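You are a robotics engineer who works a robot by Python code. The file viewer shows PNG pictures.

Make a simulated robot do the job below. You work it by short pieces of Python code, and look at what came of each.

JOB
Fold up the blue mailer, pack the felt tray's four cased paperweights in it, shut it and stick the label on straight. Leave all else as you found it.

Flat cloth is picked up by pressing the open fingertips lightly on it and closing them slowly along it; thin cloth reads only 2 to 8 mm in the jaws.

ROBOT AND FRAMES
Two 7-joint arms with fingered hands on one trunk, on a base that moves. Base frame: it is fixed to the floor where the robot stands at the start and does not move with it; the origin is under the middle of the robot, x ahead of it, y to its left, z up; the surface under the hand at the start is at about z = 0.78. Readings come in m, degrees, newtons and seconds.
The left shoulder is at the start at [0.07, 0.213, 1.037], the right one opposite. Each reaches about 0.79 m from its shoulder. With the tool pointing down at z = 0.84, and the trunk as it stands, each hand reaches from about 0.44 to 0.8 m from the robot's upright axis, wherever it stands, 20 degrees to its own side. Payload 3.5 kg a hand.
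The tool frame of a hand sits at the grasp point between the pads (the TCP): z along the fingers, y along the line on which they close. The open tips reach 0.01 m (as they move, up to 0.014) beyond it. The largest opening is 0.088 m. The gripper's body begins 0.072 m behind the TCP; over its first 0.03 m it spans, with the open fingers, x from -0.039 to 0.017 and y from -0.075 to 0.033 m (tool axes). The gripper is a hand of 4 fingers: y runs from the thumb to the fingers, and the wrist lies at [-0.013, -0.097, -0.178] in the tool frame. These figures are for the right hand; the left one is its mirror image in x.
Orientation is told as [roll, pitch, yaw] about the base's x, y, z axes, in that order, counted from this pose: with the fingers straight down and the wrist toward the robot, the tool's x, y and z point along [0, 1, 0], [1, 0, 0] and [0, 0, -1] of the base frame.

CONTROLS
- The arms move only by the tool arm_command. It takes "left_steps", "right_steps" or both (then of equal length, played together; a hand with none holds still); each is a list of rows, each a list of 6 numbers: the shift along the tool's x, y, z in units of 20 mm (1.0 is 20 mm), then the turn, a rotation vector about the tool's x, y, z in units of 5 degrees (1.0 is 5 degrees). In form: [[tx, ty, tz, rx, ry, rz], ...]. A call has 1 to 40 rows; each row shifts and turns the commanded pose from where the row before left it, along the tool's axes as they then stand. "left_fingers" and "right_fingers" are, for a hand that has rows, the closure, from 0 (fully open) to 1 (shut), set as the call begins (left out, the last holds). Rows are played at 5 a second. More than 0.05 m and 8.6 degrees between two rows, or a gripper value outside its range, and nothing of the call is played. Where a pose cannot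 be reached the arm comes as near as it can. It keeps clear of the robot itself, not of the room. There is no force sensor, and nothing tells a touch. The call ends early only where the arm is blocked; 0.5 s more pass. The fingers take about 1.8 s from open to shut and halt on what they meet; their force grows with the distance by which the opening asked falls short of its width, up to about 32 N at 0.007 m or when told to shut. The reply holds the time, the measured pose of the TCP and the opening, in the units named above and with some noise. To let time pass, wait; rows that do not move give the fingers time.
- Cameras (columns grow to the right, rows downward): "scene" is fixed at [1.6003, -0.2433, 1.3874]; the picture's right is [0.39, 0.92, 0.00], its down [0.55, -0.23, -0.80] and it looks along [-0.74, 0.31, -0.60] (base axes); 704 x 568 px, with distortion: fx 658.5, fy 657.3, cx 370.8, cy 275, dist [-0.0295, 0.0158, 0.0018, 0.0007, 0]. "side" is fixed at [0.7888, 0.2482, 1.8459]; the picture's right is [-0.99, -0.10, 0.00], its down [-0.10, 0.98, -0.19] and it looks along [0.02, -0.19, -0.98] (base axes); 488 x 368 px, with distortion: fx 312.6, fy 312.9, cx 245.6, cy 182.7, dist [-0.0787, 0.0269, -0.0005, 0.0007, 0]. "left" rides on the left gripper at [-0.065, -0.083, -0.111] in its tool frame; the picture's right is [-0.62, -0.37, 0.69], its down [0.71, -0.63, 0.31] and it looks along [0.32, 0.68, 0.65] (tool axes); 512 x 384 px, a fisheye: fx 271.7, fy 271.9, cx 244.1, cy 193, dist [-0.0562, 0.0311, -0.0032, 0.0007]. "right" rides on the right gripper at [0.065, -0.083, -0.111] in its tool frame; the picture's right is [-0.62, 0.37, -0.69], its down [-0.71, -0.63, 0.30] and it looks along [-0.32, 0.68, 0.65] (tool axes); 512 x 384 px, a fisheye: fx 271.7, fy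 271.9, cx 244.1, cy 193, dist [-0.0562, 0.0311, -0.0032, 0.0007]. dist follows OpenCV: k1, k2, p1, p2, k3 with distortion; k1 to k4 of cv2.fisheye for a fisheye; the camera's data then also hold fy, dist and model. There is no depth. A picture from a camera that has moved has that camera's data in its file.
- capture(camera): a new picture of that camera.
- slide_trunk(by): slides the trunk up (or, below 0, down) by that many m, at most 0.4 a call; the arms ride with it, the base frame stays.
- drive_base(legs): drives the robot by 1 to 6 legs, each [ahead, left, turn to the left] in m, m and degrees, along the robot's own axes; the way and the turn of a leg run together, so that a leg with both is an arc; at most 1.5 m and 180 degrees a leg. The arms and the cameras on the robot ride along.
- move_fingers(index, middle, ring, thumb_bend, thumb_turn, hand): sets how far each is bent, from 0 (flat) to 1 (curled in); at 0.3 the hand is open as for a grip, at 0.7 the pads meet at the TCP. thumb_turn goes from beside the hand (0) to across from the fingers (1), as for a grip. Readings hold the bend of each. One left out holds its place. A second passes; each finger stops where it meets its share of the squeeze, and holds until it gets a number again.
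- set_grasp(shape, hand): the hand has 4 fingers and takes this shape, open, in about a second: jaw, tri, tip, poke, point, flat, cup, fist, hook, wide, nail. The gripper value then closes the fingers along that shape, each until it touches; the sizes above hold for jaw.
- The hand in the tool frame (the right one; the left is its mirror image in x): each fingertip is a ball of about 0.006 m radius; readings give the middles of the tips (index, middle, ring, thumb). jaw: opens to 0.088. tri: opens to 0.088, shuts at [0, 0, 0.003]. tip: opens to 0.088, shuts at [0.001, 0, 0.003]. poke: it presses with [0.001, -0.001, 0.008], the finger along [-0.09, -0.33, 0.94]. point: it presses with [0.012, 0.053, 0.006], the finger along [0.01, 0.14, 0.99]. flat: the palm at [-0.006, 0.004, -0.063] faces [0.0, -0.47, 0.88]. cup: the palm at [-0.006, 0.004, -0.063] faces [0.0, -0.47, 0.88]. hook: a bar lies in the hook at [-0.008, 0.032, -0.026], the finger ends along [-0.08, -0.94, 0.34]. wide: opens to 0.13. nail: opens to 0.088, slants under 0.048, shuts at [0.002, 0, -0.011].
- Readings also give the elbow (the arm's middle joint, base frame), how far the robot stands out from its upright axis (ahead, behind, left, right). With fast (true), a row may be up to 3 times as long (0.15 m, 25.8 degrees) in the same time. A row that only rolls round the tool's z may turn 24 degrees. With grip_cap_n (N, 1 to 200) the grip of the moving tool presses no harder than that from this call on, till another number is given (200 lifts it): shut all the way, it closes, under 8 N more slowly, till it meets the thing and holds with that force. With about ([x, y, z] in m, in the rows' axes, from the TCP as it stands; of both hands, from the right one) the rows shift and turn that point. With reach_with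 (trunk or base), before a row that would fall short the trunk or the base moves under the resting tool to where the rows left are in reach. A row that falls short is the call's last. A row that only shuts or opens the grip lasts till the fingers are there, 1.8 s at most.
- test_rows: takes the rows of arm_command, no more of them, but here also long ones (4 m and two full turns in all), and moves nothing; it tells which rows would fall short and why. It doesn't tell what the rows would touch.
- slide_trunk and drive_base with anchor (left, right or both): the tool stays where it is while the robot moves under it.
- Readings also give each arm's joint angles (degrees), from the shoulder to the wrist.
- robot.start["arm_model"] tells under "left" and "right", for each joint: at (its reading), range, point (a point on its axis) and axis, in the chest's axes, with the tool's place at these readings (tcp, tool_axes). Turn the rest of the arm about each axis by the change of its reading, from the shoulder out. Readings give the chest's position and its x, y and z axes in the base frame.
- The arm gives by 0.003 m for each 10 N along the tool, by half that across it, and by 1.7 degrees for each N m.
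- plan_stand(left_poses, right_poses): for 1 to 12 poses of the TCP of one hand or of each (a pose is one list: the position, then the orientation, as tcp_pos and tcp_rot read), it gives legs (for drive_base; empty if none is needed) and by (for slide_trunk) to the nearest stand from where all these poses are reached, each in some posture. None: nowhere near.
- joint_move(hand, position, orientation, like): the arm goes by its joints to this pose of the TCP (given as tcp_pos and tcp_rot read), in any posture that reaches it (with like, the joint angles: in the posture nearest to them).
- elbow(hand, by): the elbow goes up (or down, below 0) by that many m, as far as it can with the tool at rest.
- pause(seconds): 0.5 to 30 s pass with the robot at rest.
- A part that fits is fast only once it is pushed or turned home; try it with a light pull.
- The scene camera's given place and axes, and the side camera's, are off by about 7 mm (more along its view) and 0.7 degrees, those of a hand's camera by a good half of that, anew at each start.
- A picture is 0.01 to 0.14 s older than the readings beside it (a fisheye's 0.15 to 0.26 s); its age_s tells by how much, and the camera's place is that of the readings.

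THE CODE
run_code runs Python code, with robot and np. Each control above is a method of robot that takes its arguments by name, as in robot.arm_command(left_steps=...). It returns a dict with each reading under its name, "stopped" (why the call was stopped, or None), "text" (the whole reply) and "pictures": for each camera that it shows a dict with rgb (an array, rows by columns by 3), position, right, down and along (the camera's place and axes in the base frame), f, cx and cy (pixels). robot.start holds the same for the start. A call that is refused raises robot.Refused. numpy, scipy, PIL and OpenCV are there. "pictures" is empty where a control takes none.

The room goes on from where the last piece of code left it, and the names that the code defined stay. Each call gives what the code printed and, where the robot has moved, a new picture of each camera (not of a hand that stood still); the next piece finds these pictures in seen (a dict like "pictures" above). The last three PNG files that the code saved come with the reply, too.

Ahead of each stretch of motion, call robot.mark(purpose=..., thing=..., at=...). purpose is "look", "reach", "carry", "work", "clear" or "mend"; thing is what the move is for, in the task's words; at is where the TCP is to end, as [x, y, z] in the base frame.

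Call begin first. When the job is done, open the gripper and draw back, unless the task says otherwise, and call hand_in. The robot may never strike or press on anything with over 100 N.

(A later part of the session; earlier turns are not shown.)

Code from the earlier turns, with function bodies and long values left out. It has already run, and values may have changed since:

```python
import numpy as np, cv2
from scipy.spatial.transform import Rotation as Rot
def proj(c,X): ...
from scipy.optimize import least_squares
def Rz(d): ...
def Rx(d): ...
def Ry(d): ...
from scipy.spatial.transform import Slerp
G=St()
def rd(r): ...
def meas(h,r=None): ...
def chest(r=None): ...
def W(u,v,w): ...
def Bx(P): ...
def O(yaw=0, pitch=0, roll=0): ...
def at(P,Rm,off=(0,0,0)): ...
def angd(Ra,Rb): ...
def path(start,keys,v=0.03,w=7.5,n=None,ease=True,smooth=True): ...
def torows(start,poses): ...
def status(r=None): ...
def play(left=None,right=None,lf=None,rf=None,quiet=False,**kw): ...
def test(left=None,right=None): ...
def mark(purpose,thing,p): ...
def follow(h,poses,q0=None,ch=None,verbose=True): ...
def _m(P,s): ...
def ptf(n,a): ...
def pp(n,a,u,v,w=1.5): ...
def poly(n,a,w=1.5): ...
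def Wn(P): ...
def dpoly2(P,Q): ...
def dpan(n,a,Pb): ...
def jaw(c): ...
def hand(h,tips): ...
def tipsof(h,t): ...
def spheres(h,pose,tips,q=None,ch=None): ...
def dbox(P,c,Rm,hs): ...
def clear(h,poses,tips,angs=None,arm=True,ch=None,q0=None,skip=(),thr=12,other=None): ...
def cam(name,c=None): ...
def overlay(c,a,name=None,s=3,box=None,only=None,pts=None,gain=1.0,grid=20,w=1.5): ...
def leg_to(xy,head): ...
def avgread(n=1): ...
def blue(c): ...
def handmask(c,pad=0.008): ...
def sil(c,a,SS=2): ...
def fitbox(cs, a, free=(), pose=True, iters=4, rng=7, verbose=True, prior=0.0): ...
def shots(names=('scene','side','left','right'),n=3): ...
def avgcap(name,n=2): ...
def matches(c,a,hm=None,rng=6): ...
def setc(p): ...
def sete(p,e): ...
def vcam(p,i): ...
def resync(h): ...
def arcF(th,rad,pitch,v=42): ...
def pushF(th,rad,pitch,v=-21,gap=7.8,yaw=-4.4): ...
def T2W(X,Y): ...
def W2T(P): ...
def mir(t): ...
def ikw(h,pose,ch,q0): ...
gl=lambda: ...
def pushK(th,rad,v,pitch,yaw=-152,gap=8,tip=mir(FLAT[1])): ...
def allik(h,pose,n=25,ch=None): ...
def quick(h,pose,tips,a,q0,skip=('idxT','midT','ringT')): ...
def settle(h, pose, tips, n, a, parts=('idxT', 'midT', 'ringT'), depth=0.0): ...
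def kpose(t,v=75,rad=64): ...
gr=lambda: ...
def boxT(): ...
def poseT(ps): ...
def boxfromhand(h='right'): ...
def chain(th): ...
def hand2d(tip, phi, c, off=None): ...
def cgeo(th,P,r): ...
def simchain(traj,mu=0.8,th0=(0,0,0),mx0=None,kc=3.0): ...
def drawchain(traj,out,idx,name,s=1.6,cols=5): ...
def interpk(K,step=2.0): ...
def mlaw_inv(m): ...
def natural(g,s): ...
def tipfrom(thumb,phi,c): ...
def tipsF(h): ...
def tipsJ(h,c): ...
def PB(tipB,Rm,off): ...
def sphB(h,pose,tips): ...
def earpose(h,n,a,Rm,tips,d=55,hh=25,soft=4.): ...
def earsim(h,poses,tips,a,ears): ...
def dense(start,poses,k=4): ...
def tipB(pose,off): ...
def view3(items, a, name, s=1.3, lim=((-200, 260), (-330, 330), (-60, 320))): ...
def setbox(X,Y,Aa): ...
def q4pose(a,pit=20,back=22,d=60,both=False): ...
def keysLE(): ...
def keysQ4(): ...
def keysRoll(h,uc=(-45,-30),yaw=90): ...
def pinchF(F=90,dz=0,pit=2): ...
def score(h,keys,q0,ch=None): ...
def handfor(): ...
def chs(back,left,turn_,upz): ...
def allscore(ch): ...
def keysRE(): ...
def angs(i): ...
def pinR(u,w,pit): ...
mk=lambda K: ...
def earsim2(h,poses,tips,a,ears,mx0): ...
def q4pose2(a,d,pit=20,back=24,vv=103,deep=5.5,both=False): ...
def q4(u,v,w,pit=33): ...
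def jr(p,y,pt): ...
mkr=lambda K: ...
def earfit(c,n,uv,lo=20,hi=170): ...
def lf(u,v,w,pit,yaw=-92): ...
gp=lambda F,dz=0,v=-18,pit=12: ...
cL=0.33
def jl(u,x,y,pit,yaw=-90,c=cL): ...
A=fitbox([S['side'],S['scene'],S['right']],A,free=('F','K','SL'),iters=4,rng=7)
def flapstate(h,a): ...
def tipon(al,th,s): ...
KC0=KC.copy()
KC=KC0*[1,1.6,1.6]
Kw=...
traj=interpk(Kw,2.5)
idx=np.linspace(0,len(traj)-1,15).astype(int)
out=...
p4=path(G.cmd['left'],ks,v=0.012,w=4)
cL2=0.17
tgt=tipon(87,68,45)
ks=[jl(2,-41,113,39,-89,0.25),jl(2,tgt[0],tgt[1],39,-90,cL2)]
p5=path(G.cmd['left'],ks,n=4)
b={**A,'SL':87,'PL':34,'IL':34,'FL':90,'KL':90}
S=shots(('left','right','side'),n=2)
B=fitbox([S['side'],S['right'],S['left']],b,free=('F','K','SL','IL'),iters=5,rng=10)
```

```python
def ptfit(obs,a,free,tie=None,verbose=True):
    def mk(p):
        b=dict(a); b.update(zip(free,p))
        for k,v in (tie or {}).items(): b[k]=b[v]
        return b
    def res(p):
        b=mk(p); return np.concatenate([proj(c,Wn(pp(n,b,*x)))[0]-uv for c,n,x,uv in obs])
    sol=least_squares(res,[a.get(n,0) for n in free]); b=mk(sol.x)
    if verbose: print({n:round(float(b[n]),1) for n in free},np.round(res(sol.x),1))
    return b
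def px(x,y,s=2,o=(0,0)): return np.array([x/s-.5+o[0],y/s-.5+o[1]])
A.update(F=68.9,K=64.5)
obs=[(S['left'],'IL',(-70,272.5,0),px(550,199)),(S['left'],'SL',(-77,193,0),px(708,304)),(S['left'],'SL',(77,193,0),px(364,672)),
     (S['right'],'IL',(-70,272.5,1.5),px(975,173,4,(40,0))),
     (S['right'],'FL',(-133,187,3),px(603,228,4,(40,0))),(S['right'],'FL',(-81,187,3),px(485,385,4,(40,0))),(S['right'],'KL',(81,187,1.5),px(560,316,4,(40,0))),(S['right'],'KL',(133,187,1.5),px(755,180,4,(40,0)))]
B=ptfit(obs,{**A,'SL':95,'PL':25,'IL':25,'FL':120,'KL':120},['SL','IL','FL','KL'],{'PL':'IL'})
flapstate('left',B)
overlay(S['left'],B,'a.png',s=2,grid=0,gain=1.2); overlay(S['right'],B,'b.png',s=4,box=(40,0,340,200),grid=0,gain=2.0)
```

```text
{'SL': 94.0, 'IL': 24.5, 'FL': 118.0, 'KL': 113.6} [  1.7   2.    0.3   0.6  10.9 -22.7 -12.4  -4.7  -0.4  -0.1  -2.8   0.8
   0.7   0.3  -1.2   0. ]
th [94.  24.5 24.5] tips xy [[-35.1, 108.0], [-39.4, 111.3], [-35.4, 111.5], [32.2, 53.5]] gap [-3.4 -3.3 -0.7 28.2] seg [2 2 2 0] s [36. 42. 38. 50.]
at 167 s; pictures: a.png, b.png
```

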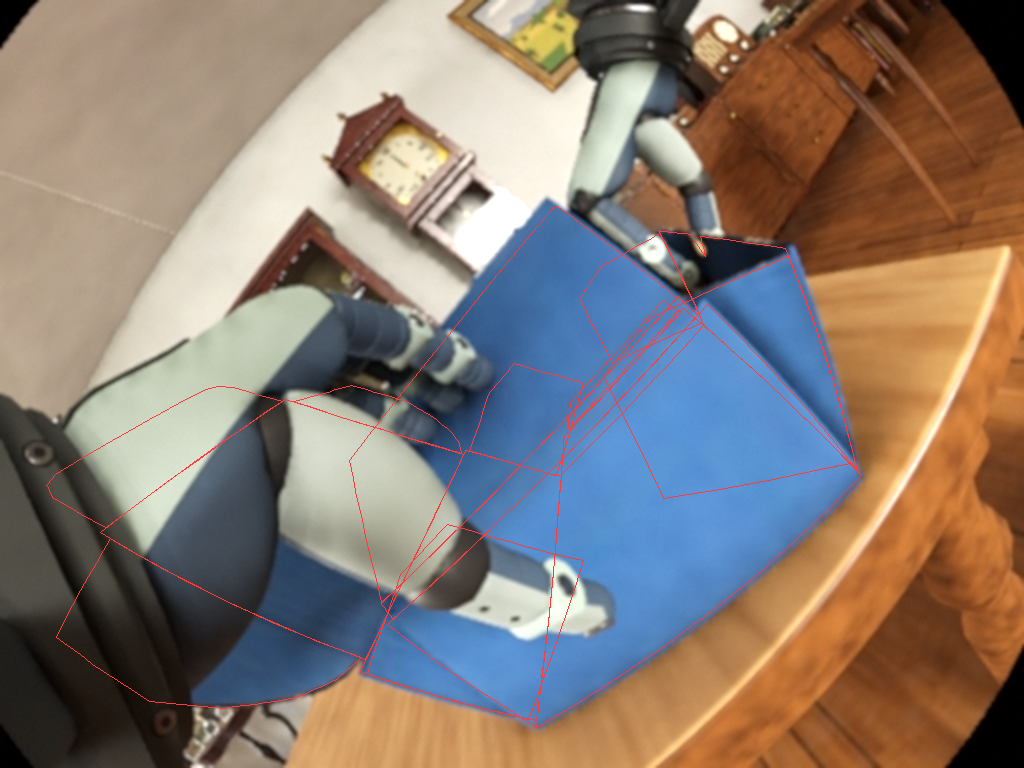

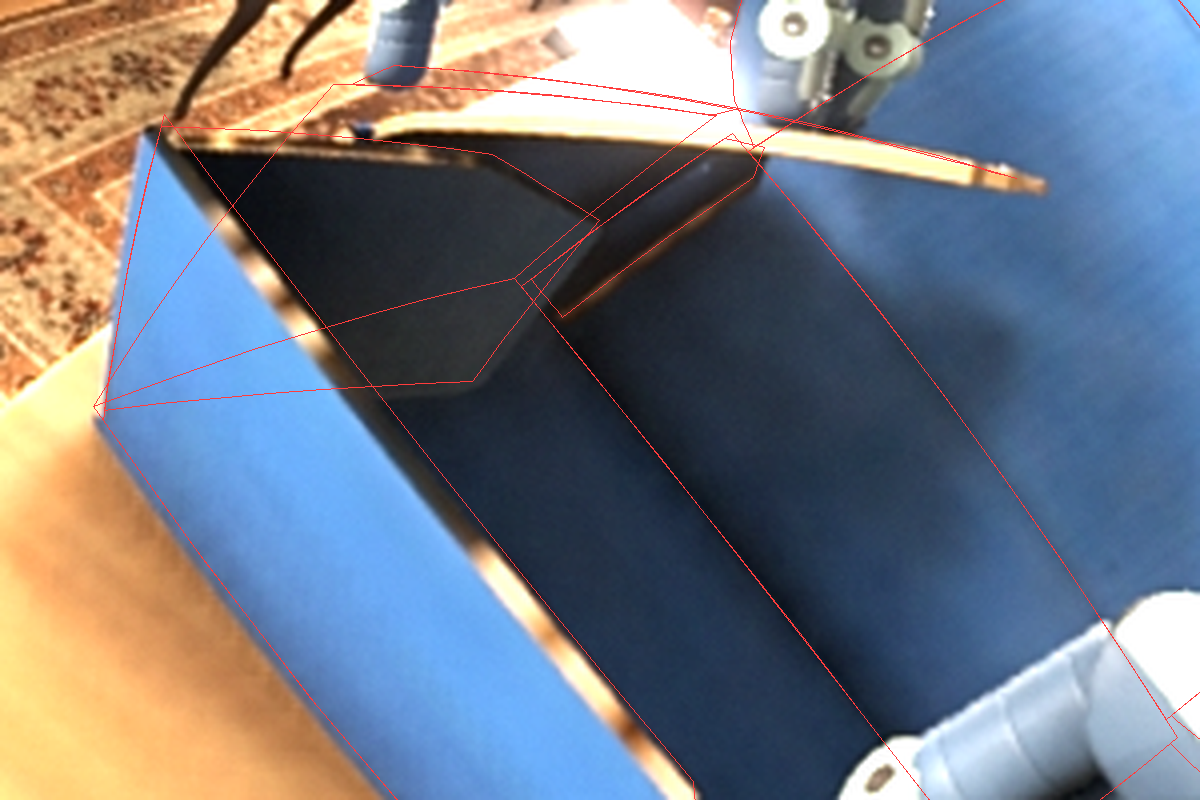

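```python
B=ptfit([obs[0],obs[1],obs[3]]+obs[4:],B,['SL','IL','FL','KL'],{'PL':'IL'}); flapstate('left',B); A.update(B)
resync('left')
ks=[jl(2,x,y,p,-90,cL2) for x,y,p in [(-52,113,36),(-65,108,32),(-67,98,29),(-56,100,31),(-44,104,34)]]
p6=path(G.cmd['left'],ks,v=0.010,w=4); print(len(p6))
for ps in p6:
    T=Bx(tipsJ('left',cL2)@ps[1].T+ps[0]); print(np.round(T[[1,3]][:,1:]-[118,0]).tolist())
mark('work','blue mailer (roll the left side over)',p6[-1])
play(p6)
S=shots(('left','right','side'),n=2)
b={**A,'SL':88,'PL':35,'IL':35,'FL':95,'KL':95}
overlay(S['left'],b,'a.png',s=2,grid=0,gain=1.2); overlay(S['right'],b,'b.png',s=4,box=(40,0,340,200),grid=0,gain=2.0)
```

```text
{'SL': 100.2, 'IL': 19.4, 'FL': 118.0, 'KL': 113.6} [-0.9 -0.1 -2.1 -0.6 -0.7  0.3 -0.4 -0.1 -2.8  0.8  0.7  0.3 -1.2  0. ]
th [100.2  19.4  19.4] tips xy [[-35.1, 108.0], [-39.4, 111.3], [-35.4, 111.5], [32.2, 53.5]] gap [ 0.4  0.1  2.8 33.4] seg [2 2 2 0] s [31. 36. 33. 45.]
7
[[-44.0, 112.0], [25.0, 62.0]]
[[-53.0, 113.0], [17.0, 64.0]]
[[-64.0, 109.0], [9.0, 65.0]]
[[-67.0, 98.0], [8.0, 58.0]]
[[-58.0, 100.0], [16.0, 58.0]]
[[-49.0, 102.0], [24.0, 57.0]]
[[-44.0, 104.0], [28.0, 58.0]]
left B [ -7.6 110.4  82.9] err mm [-0.6 -0.5  0.2] deg 0.1 jaw gap 0.0752 bend [0.37, 0.35, 0.37, 0.36, 0.98] q [82.8, 72.4, 89.5, 108.6, 23.8, -41.1, -114.2]
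    tips B [[-13.3, 73.1, 104.4], [2.1, 72.9, 105.2], [15.2, 73.7, 106.8], [-7.6, 146.2, 55.2]]
right B [-91.9 -20.3  48.1] err mm [-0.6 -0.8  2.8] deg 0.5 jaw gap 0.0 bend [0.71, 0.71, 0.72, 0.67, 1.0] q [132.5, -13.7, 63.6, 136.3, 71.7, 29.4, 49.2]
    tips B [[-90.7, -14.9, 46.3], [-90.0, -30.0, 44.9], [-89.9, -43.5, 47.8], [-98.8, -20.8, 44.6]]
t 168.7 stopped None chest [0.0622, 0.3705, 1.0332]
at 169 s; pictures: scene, left, side, a.png, b.png
```

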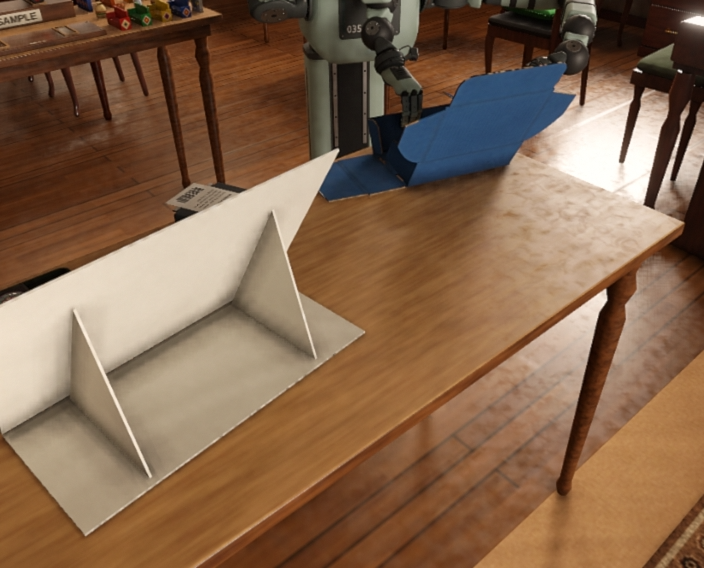

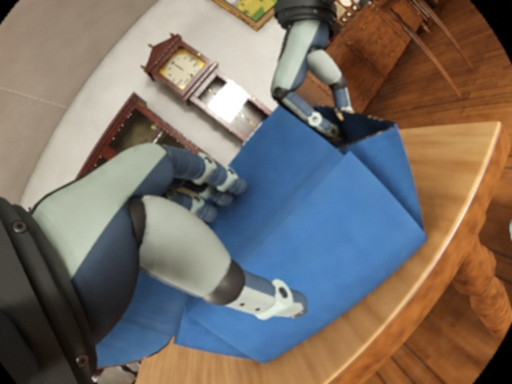

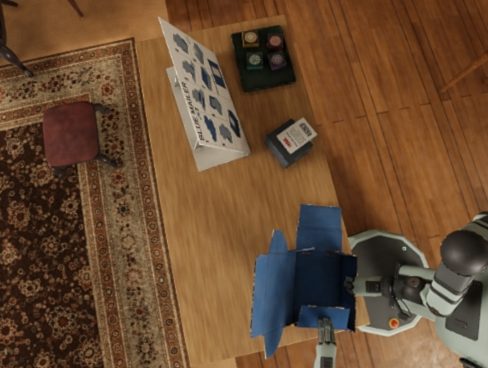

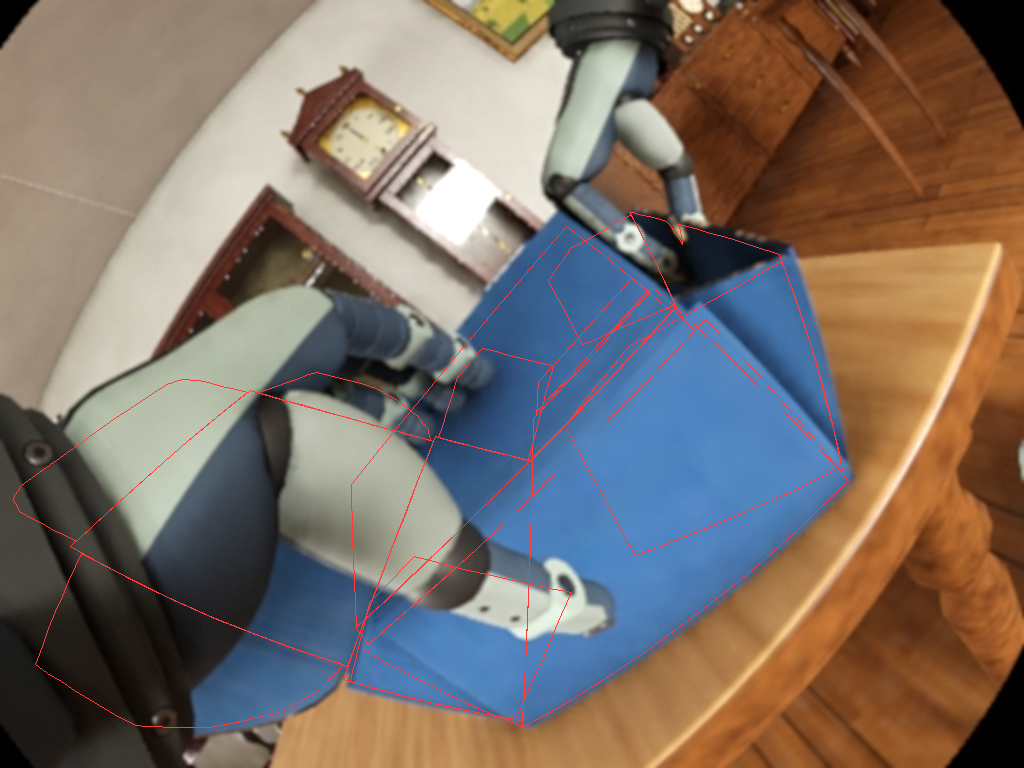

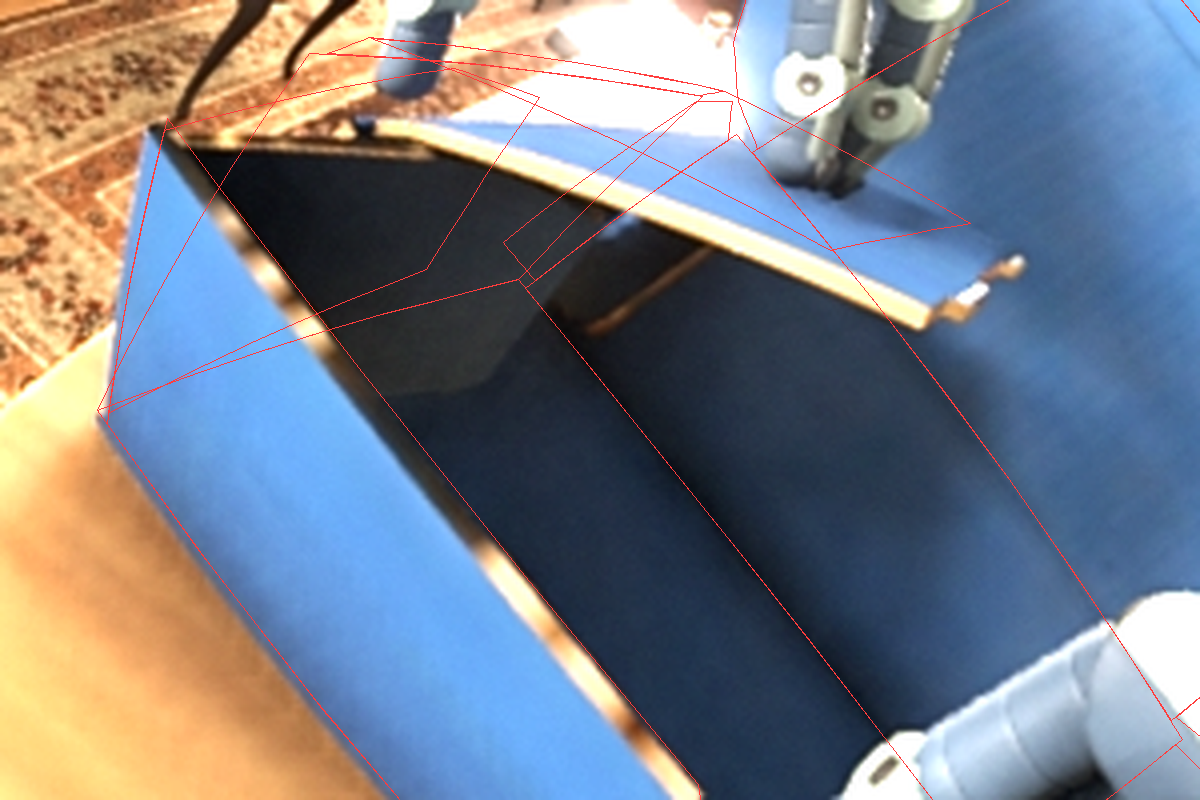

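```python
b={**A,'SL':100,'PL':26,'IL':26,'K':59}
b=fitbox([S['side'],S['right'],S['left']],b,free=('F','K'),iters=4,rng=6)
obs=[(S['left'],'IL',(-70,272.5,0),px(560,212)),(S['left'],'SL',(-77,193,0),px(697,302)),(S['right'],'IL',(-70,272.5,1.5),px(928,315,4,(40,0))),
     (S['right'],'FL',(-133,187,3),px(603,228,4,(40,0))),(S['right'],'FL',(-81,187,3),px(485,383,4,(40,0))),(S['right'],'KL',(81,187,1.5),px(590,333,4,(40,0)))]
B=ptfit(obs,b,['SL','IL','FL','KL'],{'PL':'IL'}); flapstate('left',B); A.update(B)
overlay(S['left'],B,'a.png',s=5,box=(230,80,440,260),grid=0,gain=1.2); overlay(S['right'],None,'b.png',s=8,box=(60,10,230,110),grid=0,gain=2.6)
for n,su in (('FL',-1),('KL',1)): print(n,np.round(pp(n,A,su*146,162),1),np.round(pp(n,A,su*133,187),1))
print(np.round(chain([A['SL'],A['PL'],A['IL']])[0],1))
```

```text
fit: shift from start [-107.4  211.2] ang 1.21 {'F': 68.6, 'K': 61.5} n 430 med 0.50 {'F': 68, 'K': 25}
{'SL': 100.7, 'IL': 26.2, 'FL': 118.1, 'KL': 119.0} [-3.1  1.6 -2.4  3.7 -0.6  0.5 -0.2 -0.5 -2.1  1.   1.3 -1. ]
th [100.7  26.2  26.2] tips xy [[-45.8, 104.4], [-46.0, 105.2], [-45.1, 106.8], [27.3, 55.2]] gap [ 0.9  1.5  3.3 29.3] seg [2 2 2 0] s [35. 35. 35. 48.]
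FL [-63.1  92.1  81. ] [-37.9  80.3  76.9]
KL [73.5 91.5 82. ] [48.  79.4 81. ]
[[  0.    1.5]
 [-13.9  75.2]
 [-18.4  81.2]
 [-82.7 113.7]]
at 169 s; pictures: a.png, b.png
```

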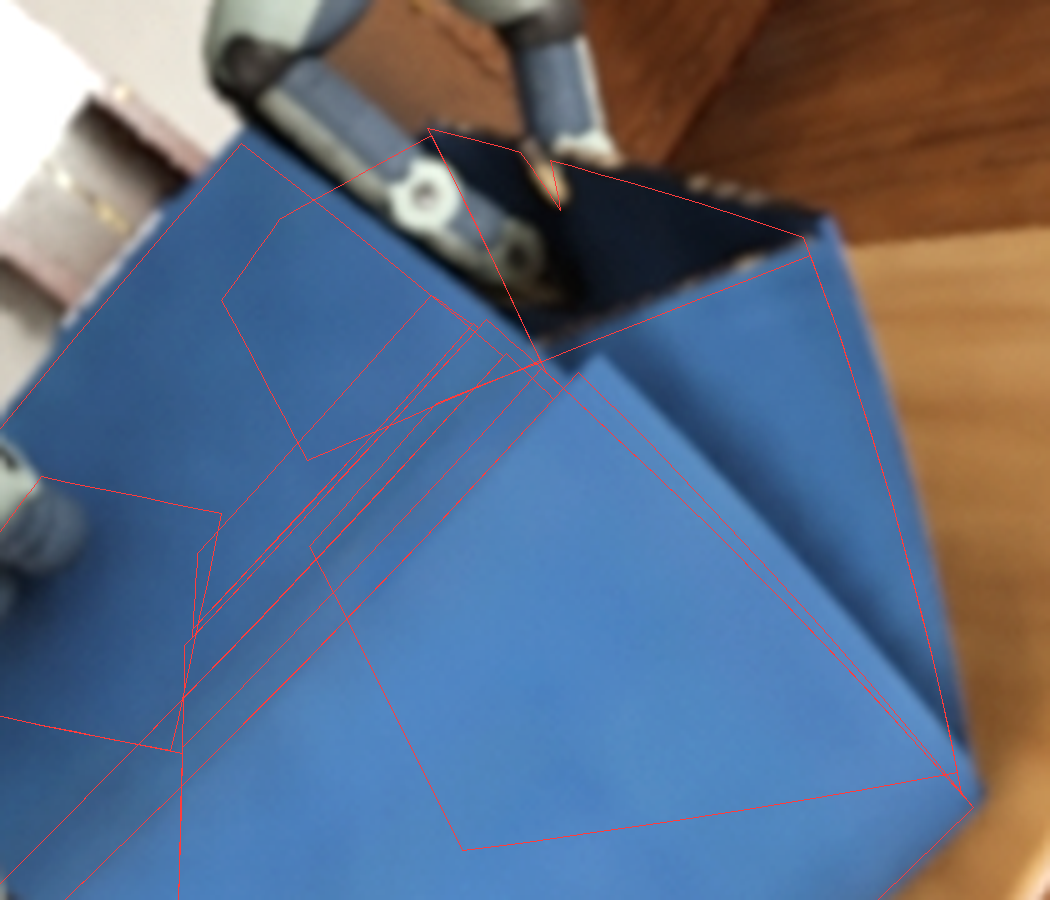

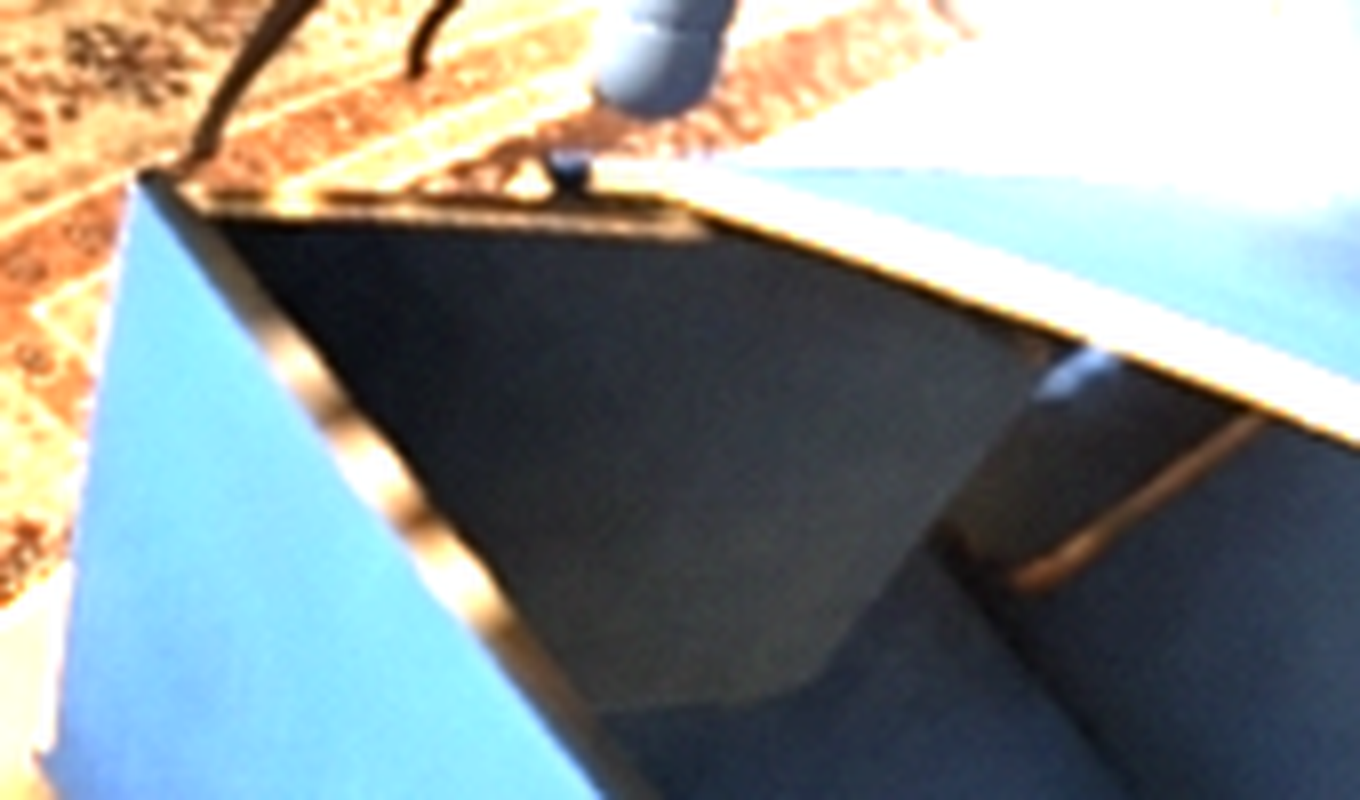

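```python
resync('left')
ks=[jl(2,x,y,p,-90,cL2) for x,y,p in [(-34,110,37),(-22,113,41)]]
p7=path(G.cmd['left'],ks,n=4)
mark('work','blue mailer (roll the left side over)',p7[-1])
play(p7)
S=shots(('left','right','side'),n=2)
b={**A,'SL':88,'PL':26,'IL':26,'FL':90,'KL':90}
overlay(S['left'],b,'a.png',s=2,grid=0,gain=1.2); overlay(S['right'],b,'b.png',s=4,box=(40,0,340,200),grid=0,gain=2.0)
```

```text
left B [ -6.8 129.9  87.1] err mm [ 0.2 -0.1 -0.3] deg 0.3 jaw gap 0.0735 bend [0.37, 0.38, 0.37, 0.36, 0.98] q [78.7, 75.5, 89.2, 105.8, 15.5, -48.5, -114.1]
    tips B [[-12.4, 95.3, 112.8], [2.7, 97.5, 111.3], [16.1, 96.3, 115.2], [-6.9, 162.2, 55.4]]
right B [-91.6 -21.5  48.1] err mm [-0.5 -0.8  2.8] deg 0.5 jaw gap 0.0 bend [0.71, 0.71, 0.72, 0.67, 1.0] q [132.5, -13.7, 63.6, 136.3, 71.7, 29.4, 49.2]
    tips B [[-90.4, -16.0, 46.3], [-89.7, -31.2, 44.9], [-89.6, -44.6, 47.8], [-98.5, -21.9, 44.6]]
t 170.0 stopped None chest [0.0624, 0.3707, 1.0332]
at 170 s; pictures: scene, left, side, a.png, b.png
```

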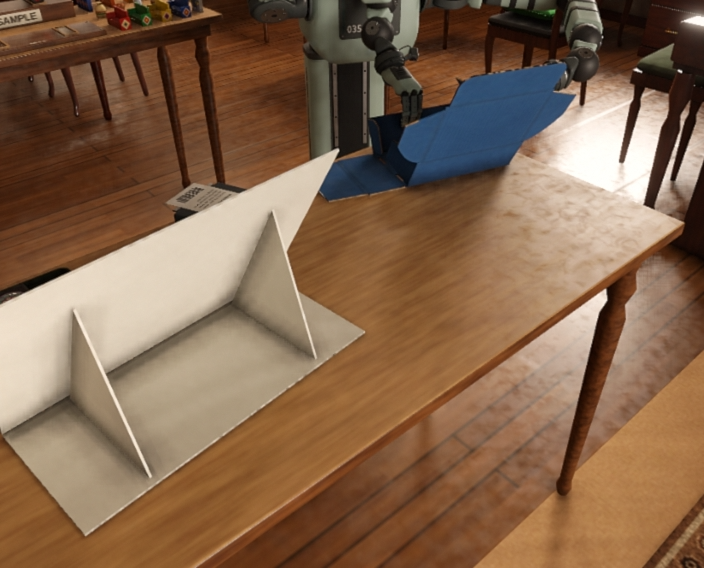

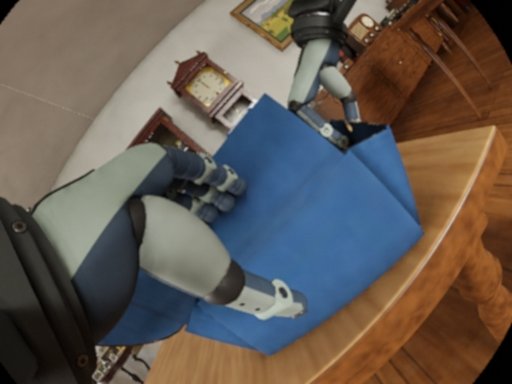

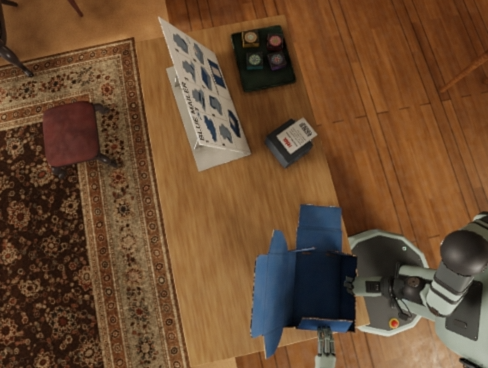

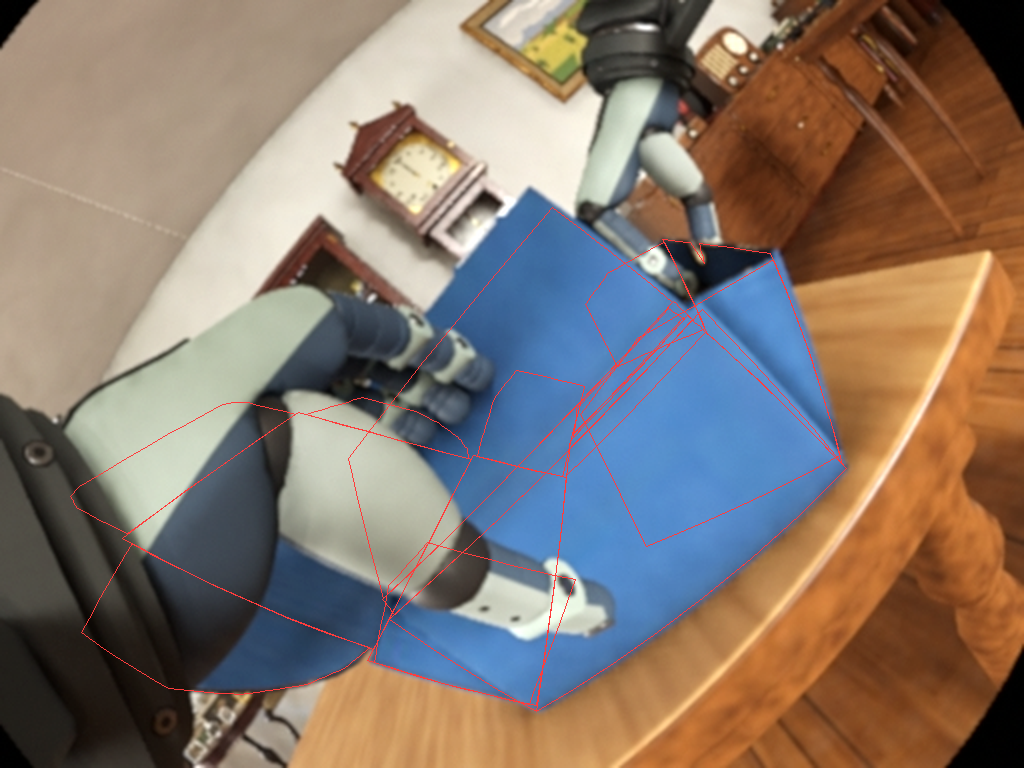

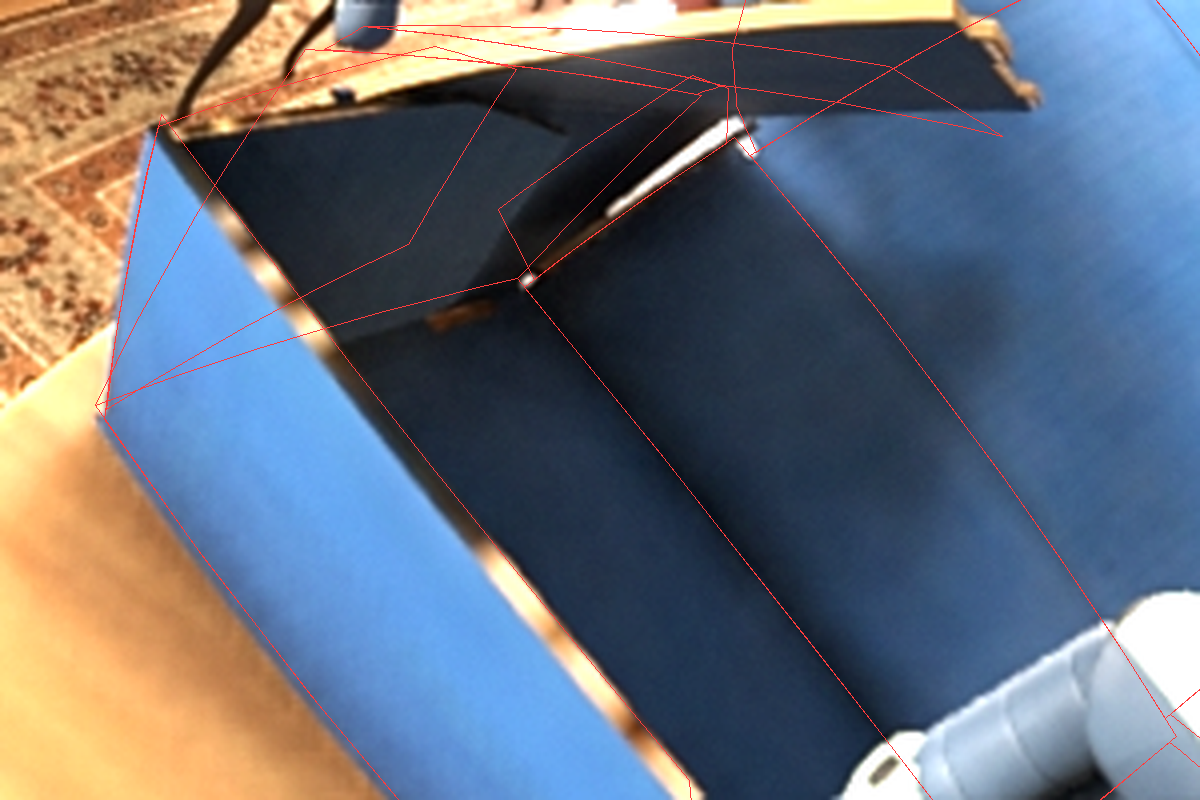

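```python
b={**A,'SL':96,'PL':15,'IL':15,'FL':105,'KL':105}
b=fitbox([S['side'],S['right'],S['left']],b,free=('F','K'),iters=4,rng=6)
obs=[(S['left'],'IL',(-70,272.5,0),px(529,186)),(S['left'],'SL',(-77,193,0),px(699,299)),(S['right'],'IL',(-70,272.5,3),px(953,22,4,(40,0))),
     (S['right'],'FL',(-133,187,3),px(568,133,4,(40,0))),(S['right'],'FL',(-81,187,3),px(455,302,4,(40,0))),(S['right'],'KL',(81,187,1.5),px(540,268,4,(40,0)))]
B=ptfit(obs,b,['SL','IL','FL','KL'],{'PL':'IL'}); flapstate('left',B); A.update(B)
print(G.last['left_fingertips'])
overlay(S['left'],None,'a.png',s=6,box=(150,110,330,260),grid=0,gain=1.2); overlay(S['right'],B,'b.png',s=4,box=(40,0,340,200),grid=0,gain=2.0)
```

```text
fit: shift from start [-107.2  211.3] ang 1.23 {'F': 69.1, 'K': 61.5} n 427 med 0.51 {'F': 68, 'K': 20}
{'SL': 95.9, 'IL': 16.0, 'FL': 102.0, 'KL': 103.6} [-0.4  1.1 -1.3  3.3  0.3 -0.2 -1.   0.8 -2.1  0.8  1.  -0.8]
th [95.9 16.  16. ] tips xy [[-22.8, 112.8], [-20.7, 111.3], [-21.8, 115.2], [44.1, 55.4]] gap [ 1.   1.7  3.2 41.9] seg [2 2 2 0] s [31. 29. 32. 49.]
[[-0.0057, 0.043, 0.0031], [0.0094, 0.0404, 0.0029], [0.0228, 0.0438, 0.0008], [-0.0001, -0.0452, 0.0029]]
at 170 s; pictures: a.png, b.png
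```

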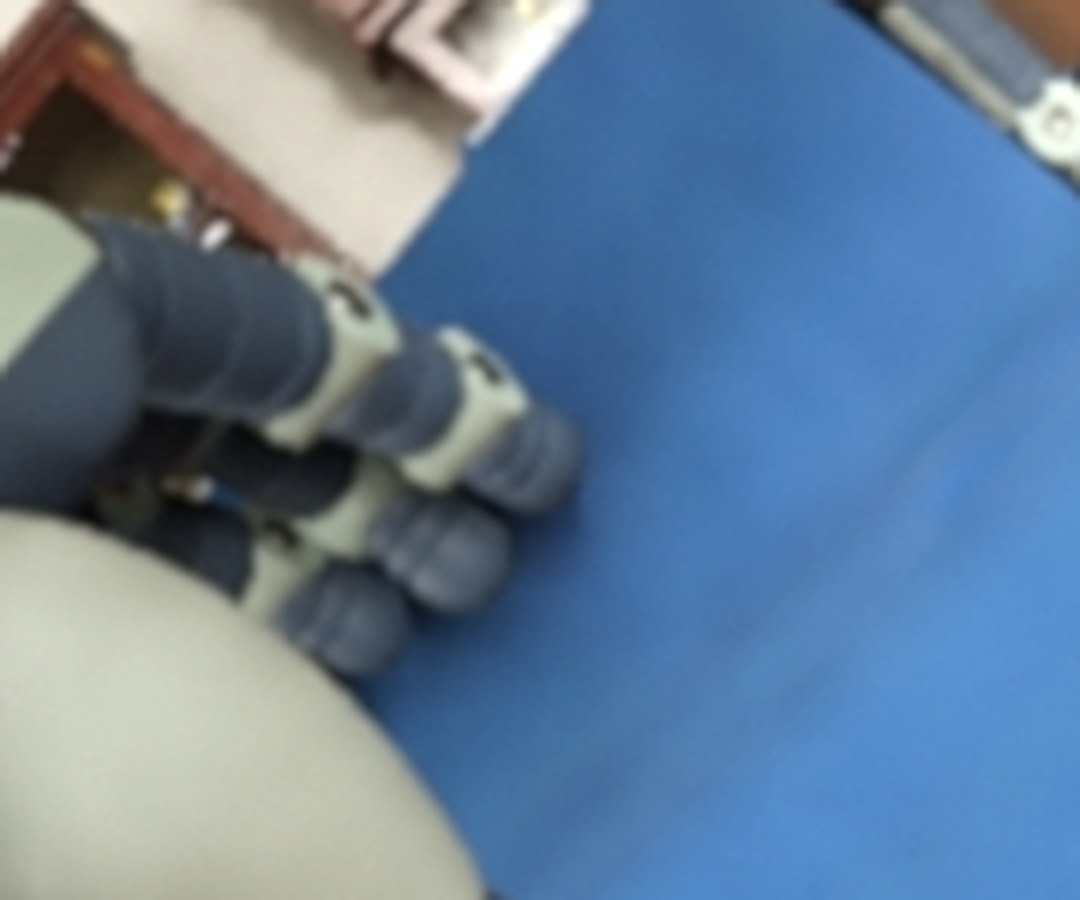

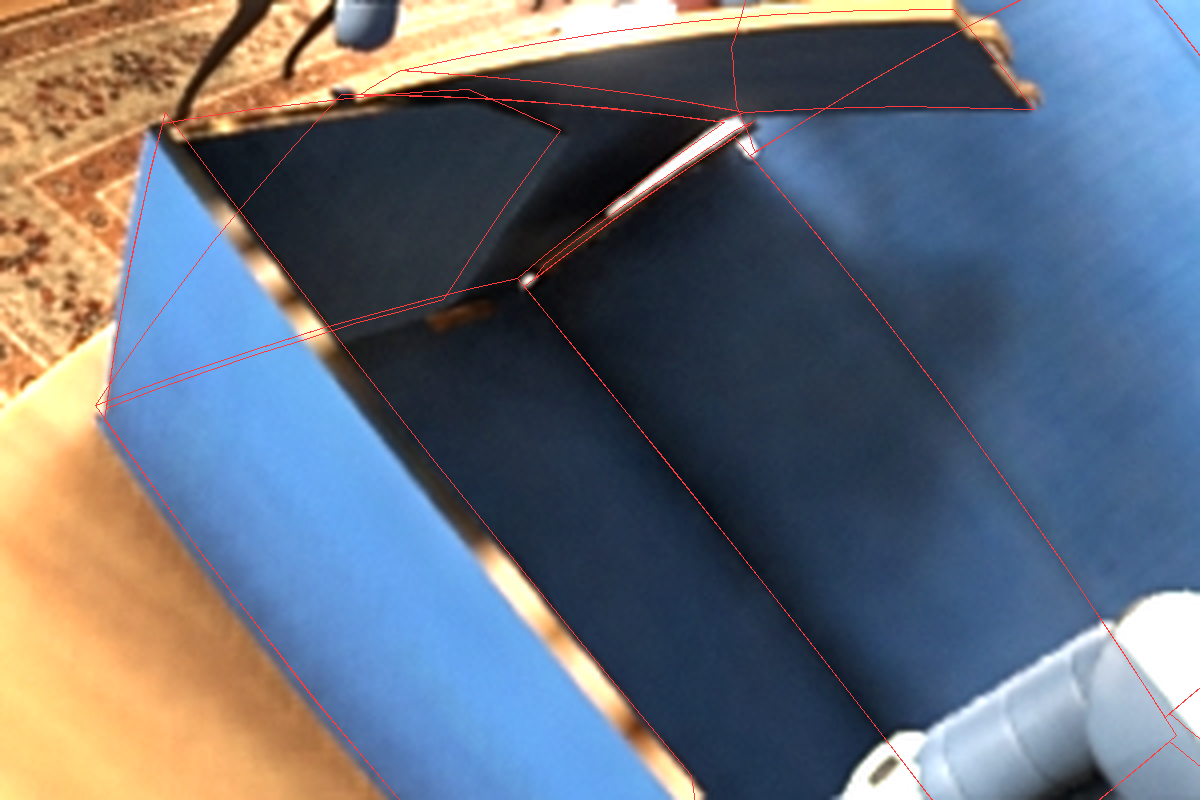

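```python
def OH(tilt,dip,yaw=0):
    # right hand lying on its side, pointing left; tilt: thumb side down; dip: tips down
    M=np.array([[0,0,1],[1,0,0],[0,1,0]],float).T   # x=+w,y=+u,z=+v
    return Rz(G.A+yaw)@Rx(-dip)@Ry(-tilt)@M
print(np.round(Rz(-G.A)@OH(20,10),2))
A.update(FR=80,KR=78)
cur=G.cmd['right']
hovR=(W(6,-121,112),OH(10,14))
ks=[(W(-88,-18,100),O(2,10)),(W(-30,-55,128),Slerp([0,1],Rot.from_matrix([O(2,10),hovR[1]]))(0.35).as_matrix()),hovR]
pa=path(cur,ks,v=0.04,w=8); print(len(pa))
WIDE=jaw(-0.5); WIDE[:,2]-=0.013
Q=clear('right',dense(cur,pa,2)[3:],WIDE,A,thr=20)
fin=[(W(3,-119,90),OH(18,12)),(W(0,-116,78),OH(32,12))]
print(robot.test_rows(right_steps=torows(cur,pa+fin))['text'][:400])
clear('right',fin,jaw(0.6),{**A,'F':90,'K':90},q0=Q[-1],thr=25)
view3([('right',fin[-1],jaw(0.68))],{**A,'F':90,'K':90},'a.png',lim=((-260,200),(-420,220),(-40,320)))
```

```text
[[-0.34  0.94 -0.  ]
 [ 0.16  0.06  0.98]
 [ 0.93  0.34 -0.17]]
13
right clear: FR/thT 18@22, KR/ringT 19@22
   q end [ 88.  61.  64. 112. -18. -10. -29.] min margin [ 30.  21.  77.   8.  18.  88. 134.]
every row is in reach
right fingertips at the last pose, as now bent (base frame): [[0.528, 0.257, 0.863], [0.536, 0.255, 0.85], [0.542, 0.25, 0.839], [0.523, 0.255, 0.854]]
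right clear: FR/th -8@1, KR/ring -5@1, KR/ringT -2@0, FR/thT 0@1, KR/mid 8@1, KR/midT 10@1, table/wrist 13@1, IR/wrist 14@1, KR/th 21@1, KR/idx 22@1, FR/thb 22@1, KR/thT 23@1, KR/idxT 23@1
   q end [ 75.  53.  63. 100. -40. -24. -46.] min margin [ 89.  76.  84.  37.  44.  91. 126.]
at 170 s; pictures: scene, side, a.png
```

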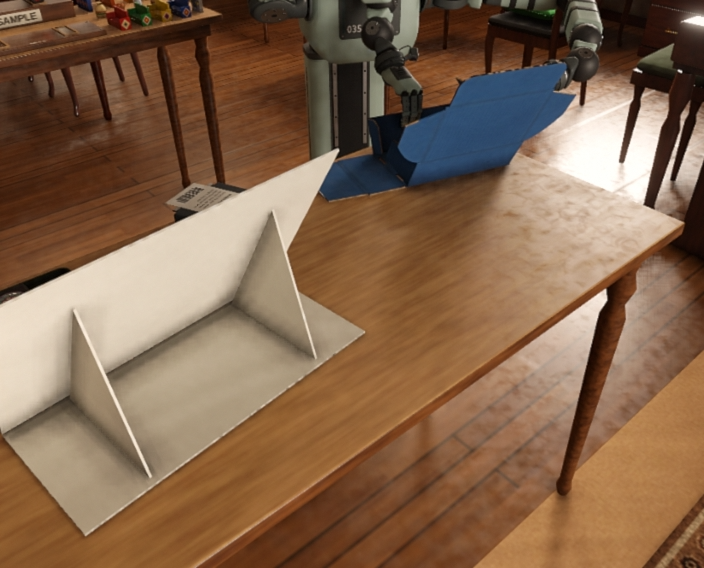

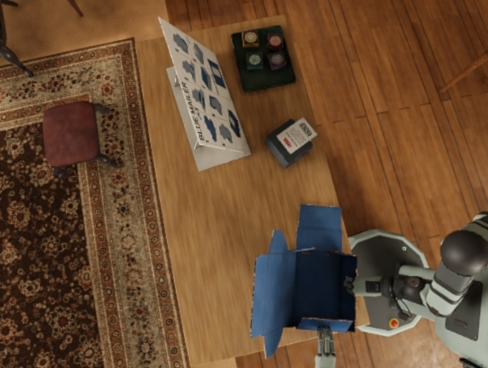

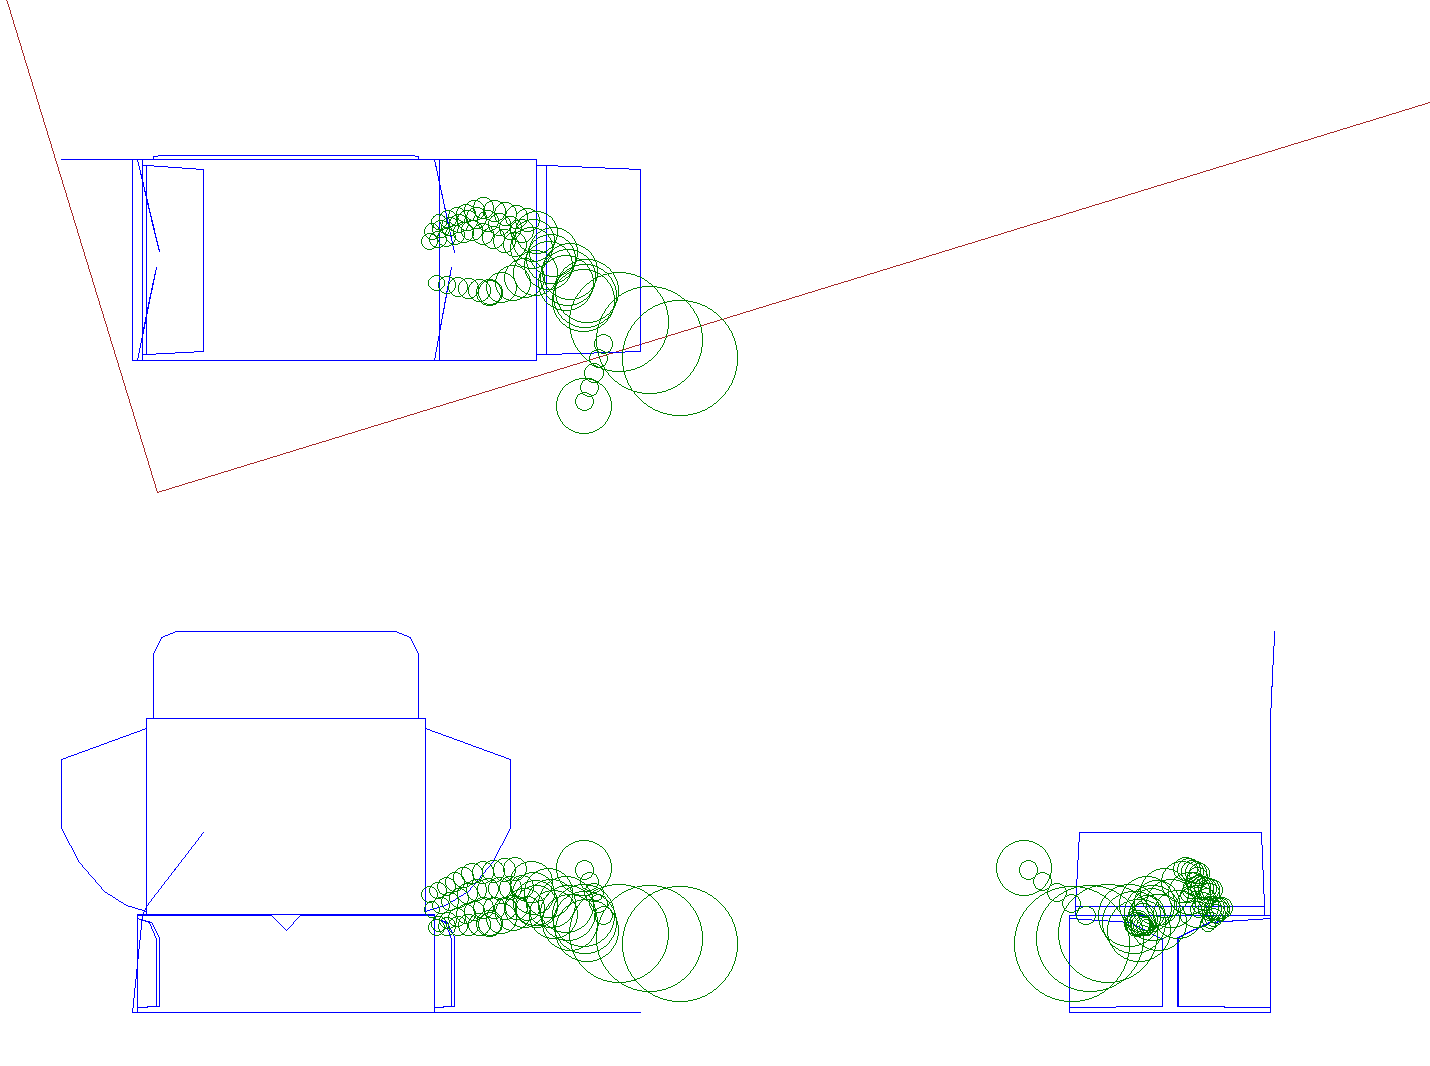

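```python
resync('left')
tg=tipon(85,26,46); print(tg)
p8=path(G.cmd['left'],[jl(2,tg[0],tg[1],44,-90,cL2)],n=3)
mark('work','blue mailer (roll the left side over)',p8[-1])
play(p8,quiet=True)
hovR=(W(6,-119,114),OH(10,15))
ks=[(W(-88,-18,102),O(2,10)),(W(-30,-55,130),Slerp([0,1],Rot.from_matrix([O(2,10),hovR[1]]))(0.35).as_matrix()),hovR]
pa=path(G.cmd['right'],ks,v=0.04,w=8)
mark('reach','blue mailer (hold both long walls upright)',hovR)
rd(robot.set_grasp(shape='wide',hand='right')); print(G.last['right_fingertips'])
play(right=pa,rf=0.22)
print(G.last['right_fingertips'])
S=shots(n=2)
b={**A,'SL':85,'PL':13,'IL':13,'FL':86,'KL':86}
b=fitbox([S['side'],S['scene'],S['right'],S['left']],b,free=('F','K','SL'),iters=5,rng=9)
overlay(S['left'],b,'a.png',s=2,grid=0,gain=1.2); overlay(S['right'],b,'b.png',s=2.5,grid=0,gain=1.4)
```

```text
[ -3.99019003 129.27407211]
[[0.006, 0.0679, -0.0104], [-0.0108, 0.0692, -0.009], [-0.0247, 0.0663, -0.009], [0.0001, -0.0665, -0.0087]]
left B [ -8.1 145.9 100.2] err mm [-1.1 -0.8 -1.7] deg 0.3 jaw gap 0.0739 bend [0.37, 0.37, 0.37, 0.36, 0.98] q [77.9, 77.9, 89.6, 104.7, 12.1, -53.0, -112.5]
    tips B [[-14.2, 113.6, 126.8], [1.5, 113.7, 126.7], [14.7, 113.7, 129.9], [-8.2, 176.6, 66.9]]
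right B [   5.5 -120.3  113.1] err mm [-0.5 -1.3 -0.9] deg 0.3 wide gap 0.1015 bend [0.27, 0.26, 0.24, 0.05, 0.98] q [92.1, 60.3, 59.1, 113.6, -19.4, -9.2, -28.6]
    tips B [[59.7, -118.6, 127.6], [62.6, -119.4, 114.0], [65.8, -127.0, 101.2], [-50.0, -125.3, 103.8]]
t 175.6 stopped None chest [0.0633, 0.3695, 1.0363]
[[0.0046, 0.0559, -0.0022], [-0.009, 0.0564, 0.0006], [-0.0237, 0.057, -0.0034], [-0.0003, -0.0564, -0.0023]]
fit: shift from start [-110.1  200.1] ang 2.01 {'F': 70.1, 'K': 62.0, 'SL': 87.6} n 685 med 0.53 {'F': 91, 'K': 58, 'SL': 51}
at 176 s; pictures: scene, right, left, side, a.png, b.png
```

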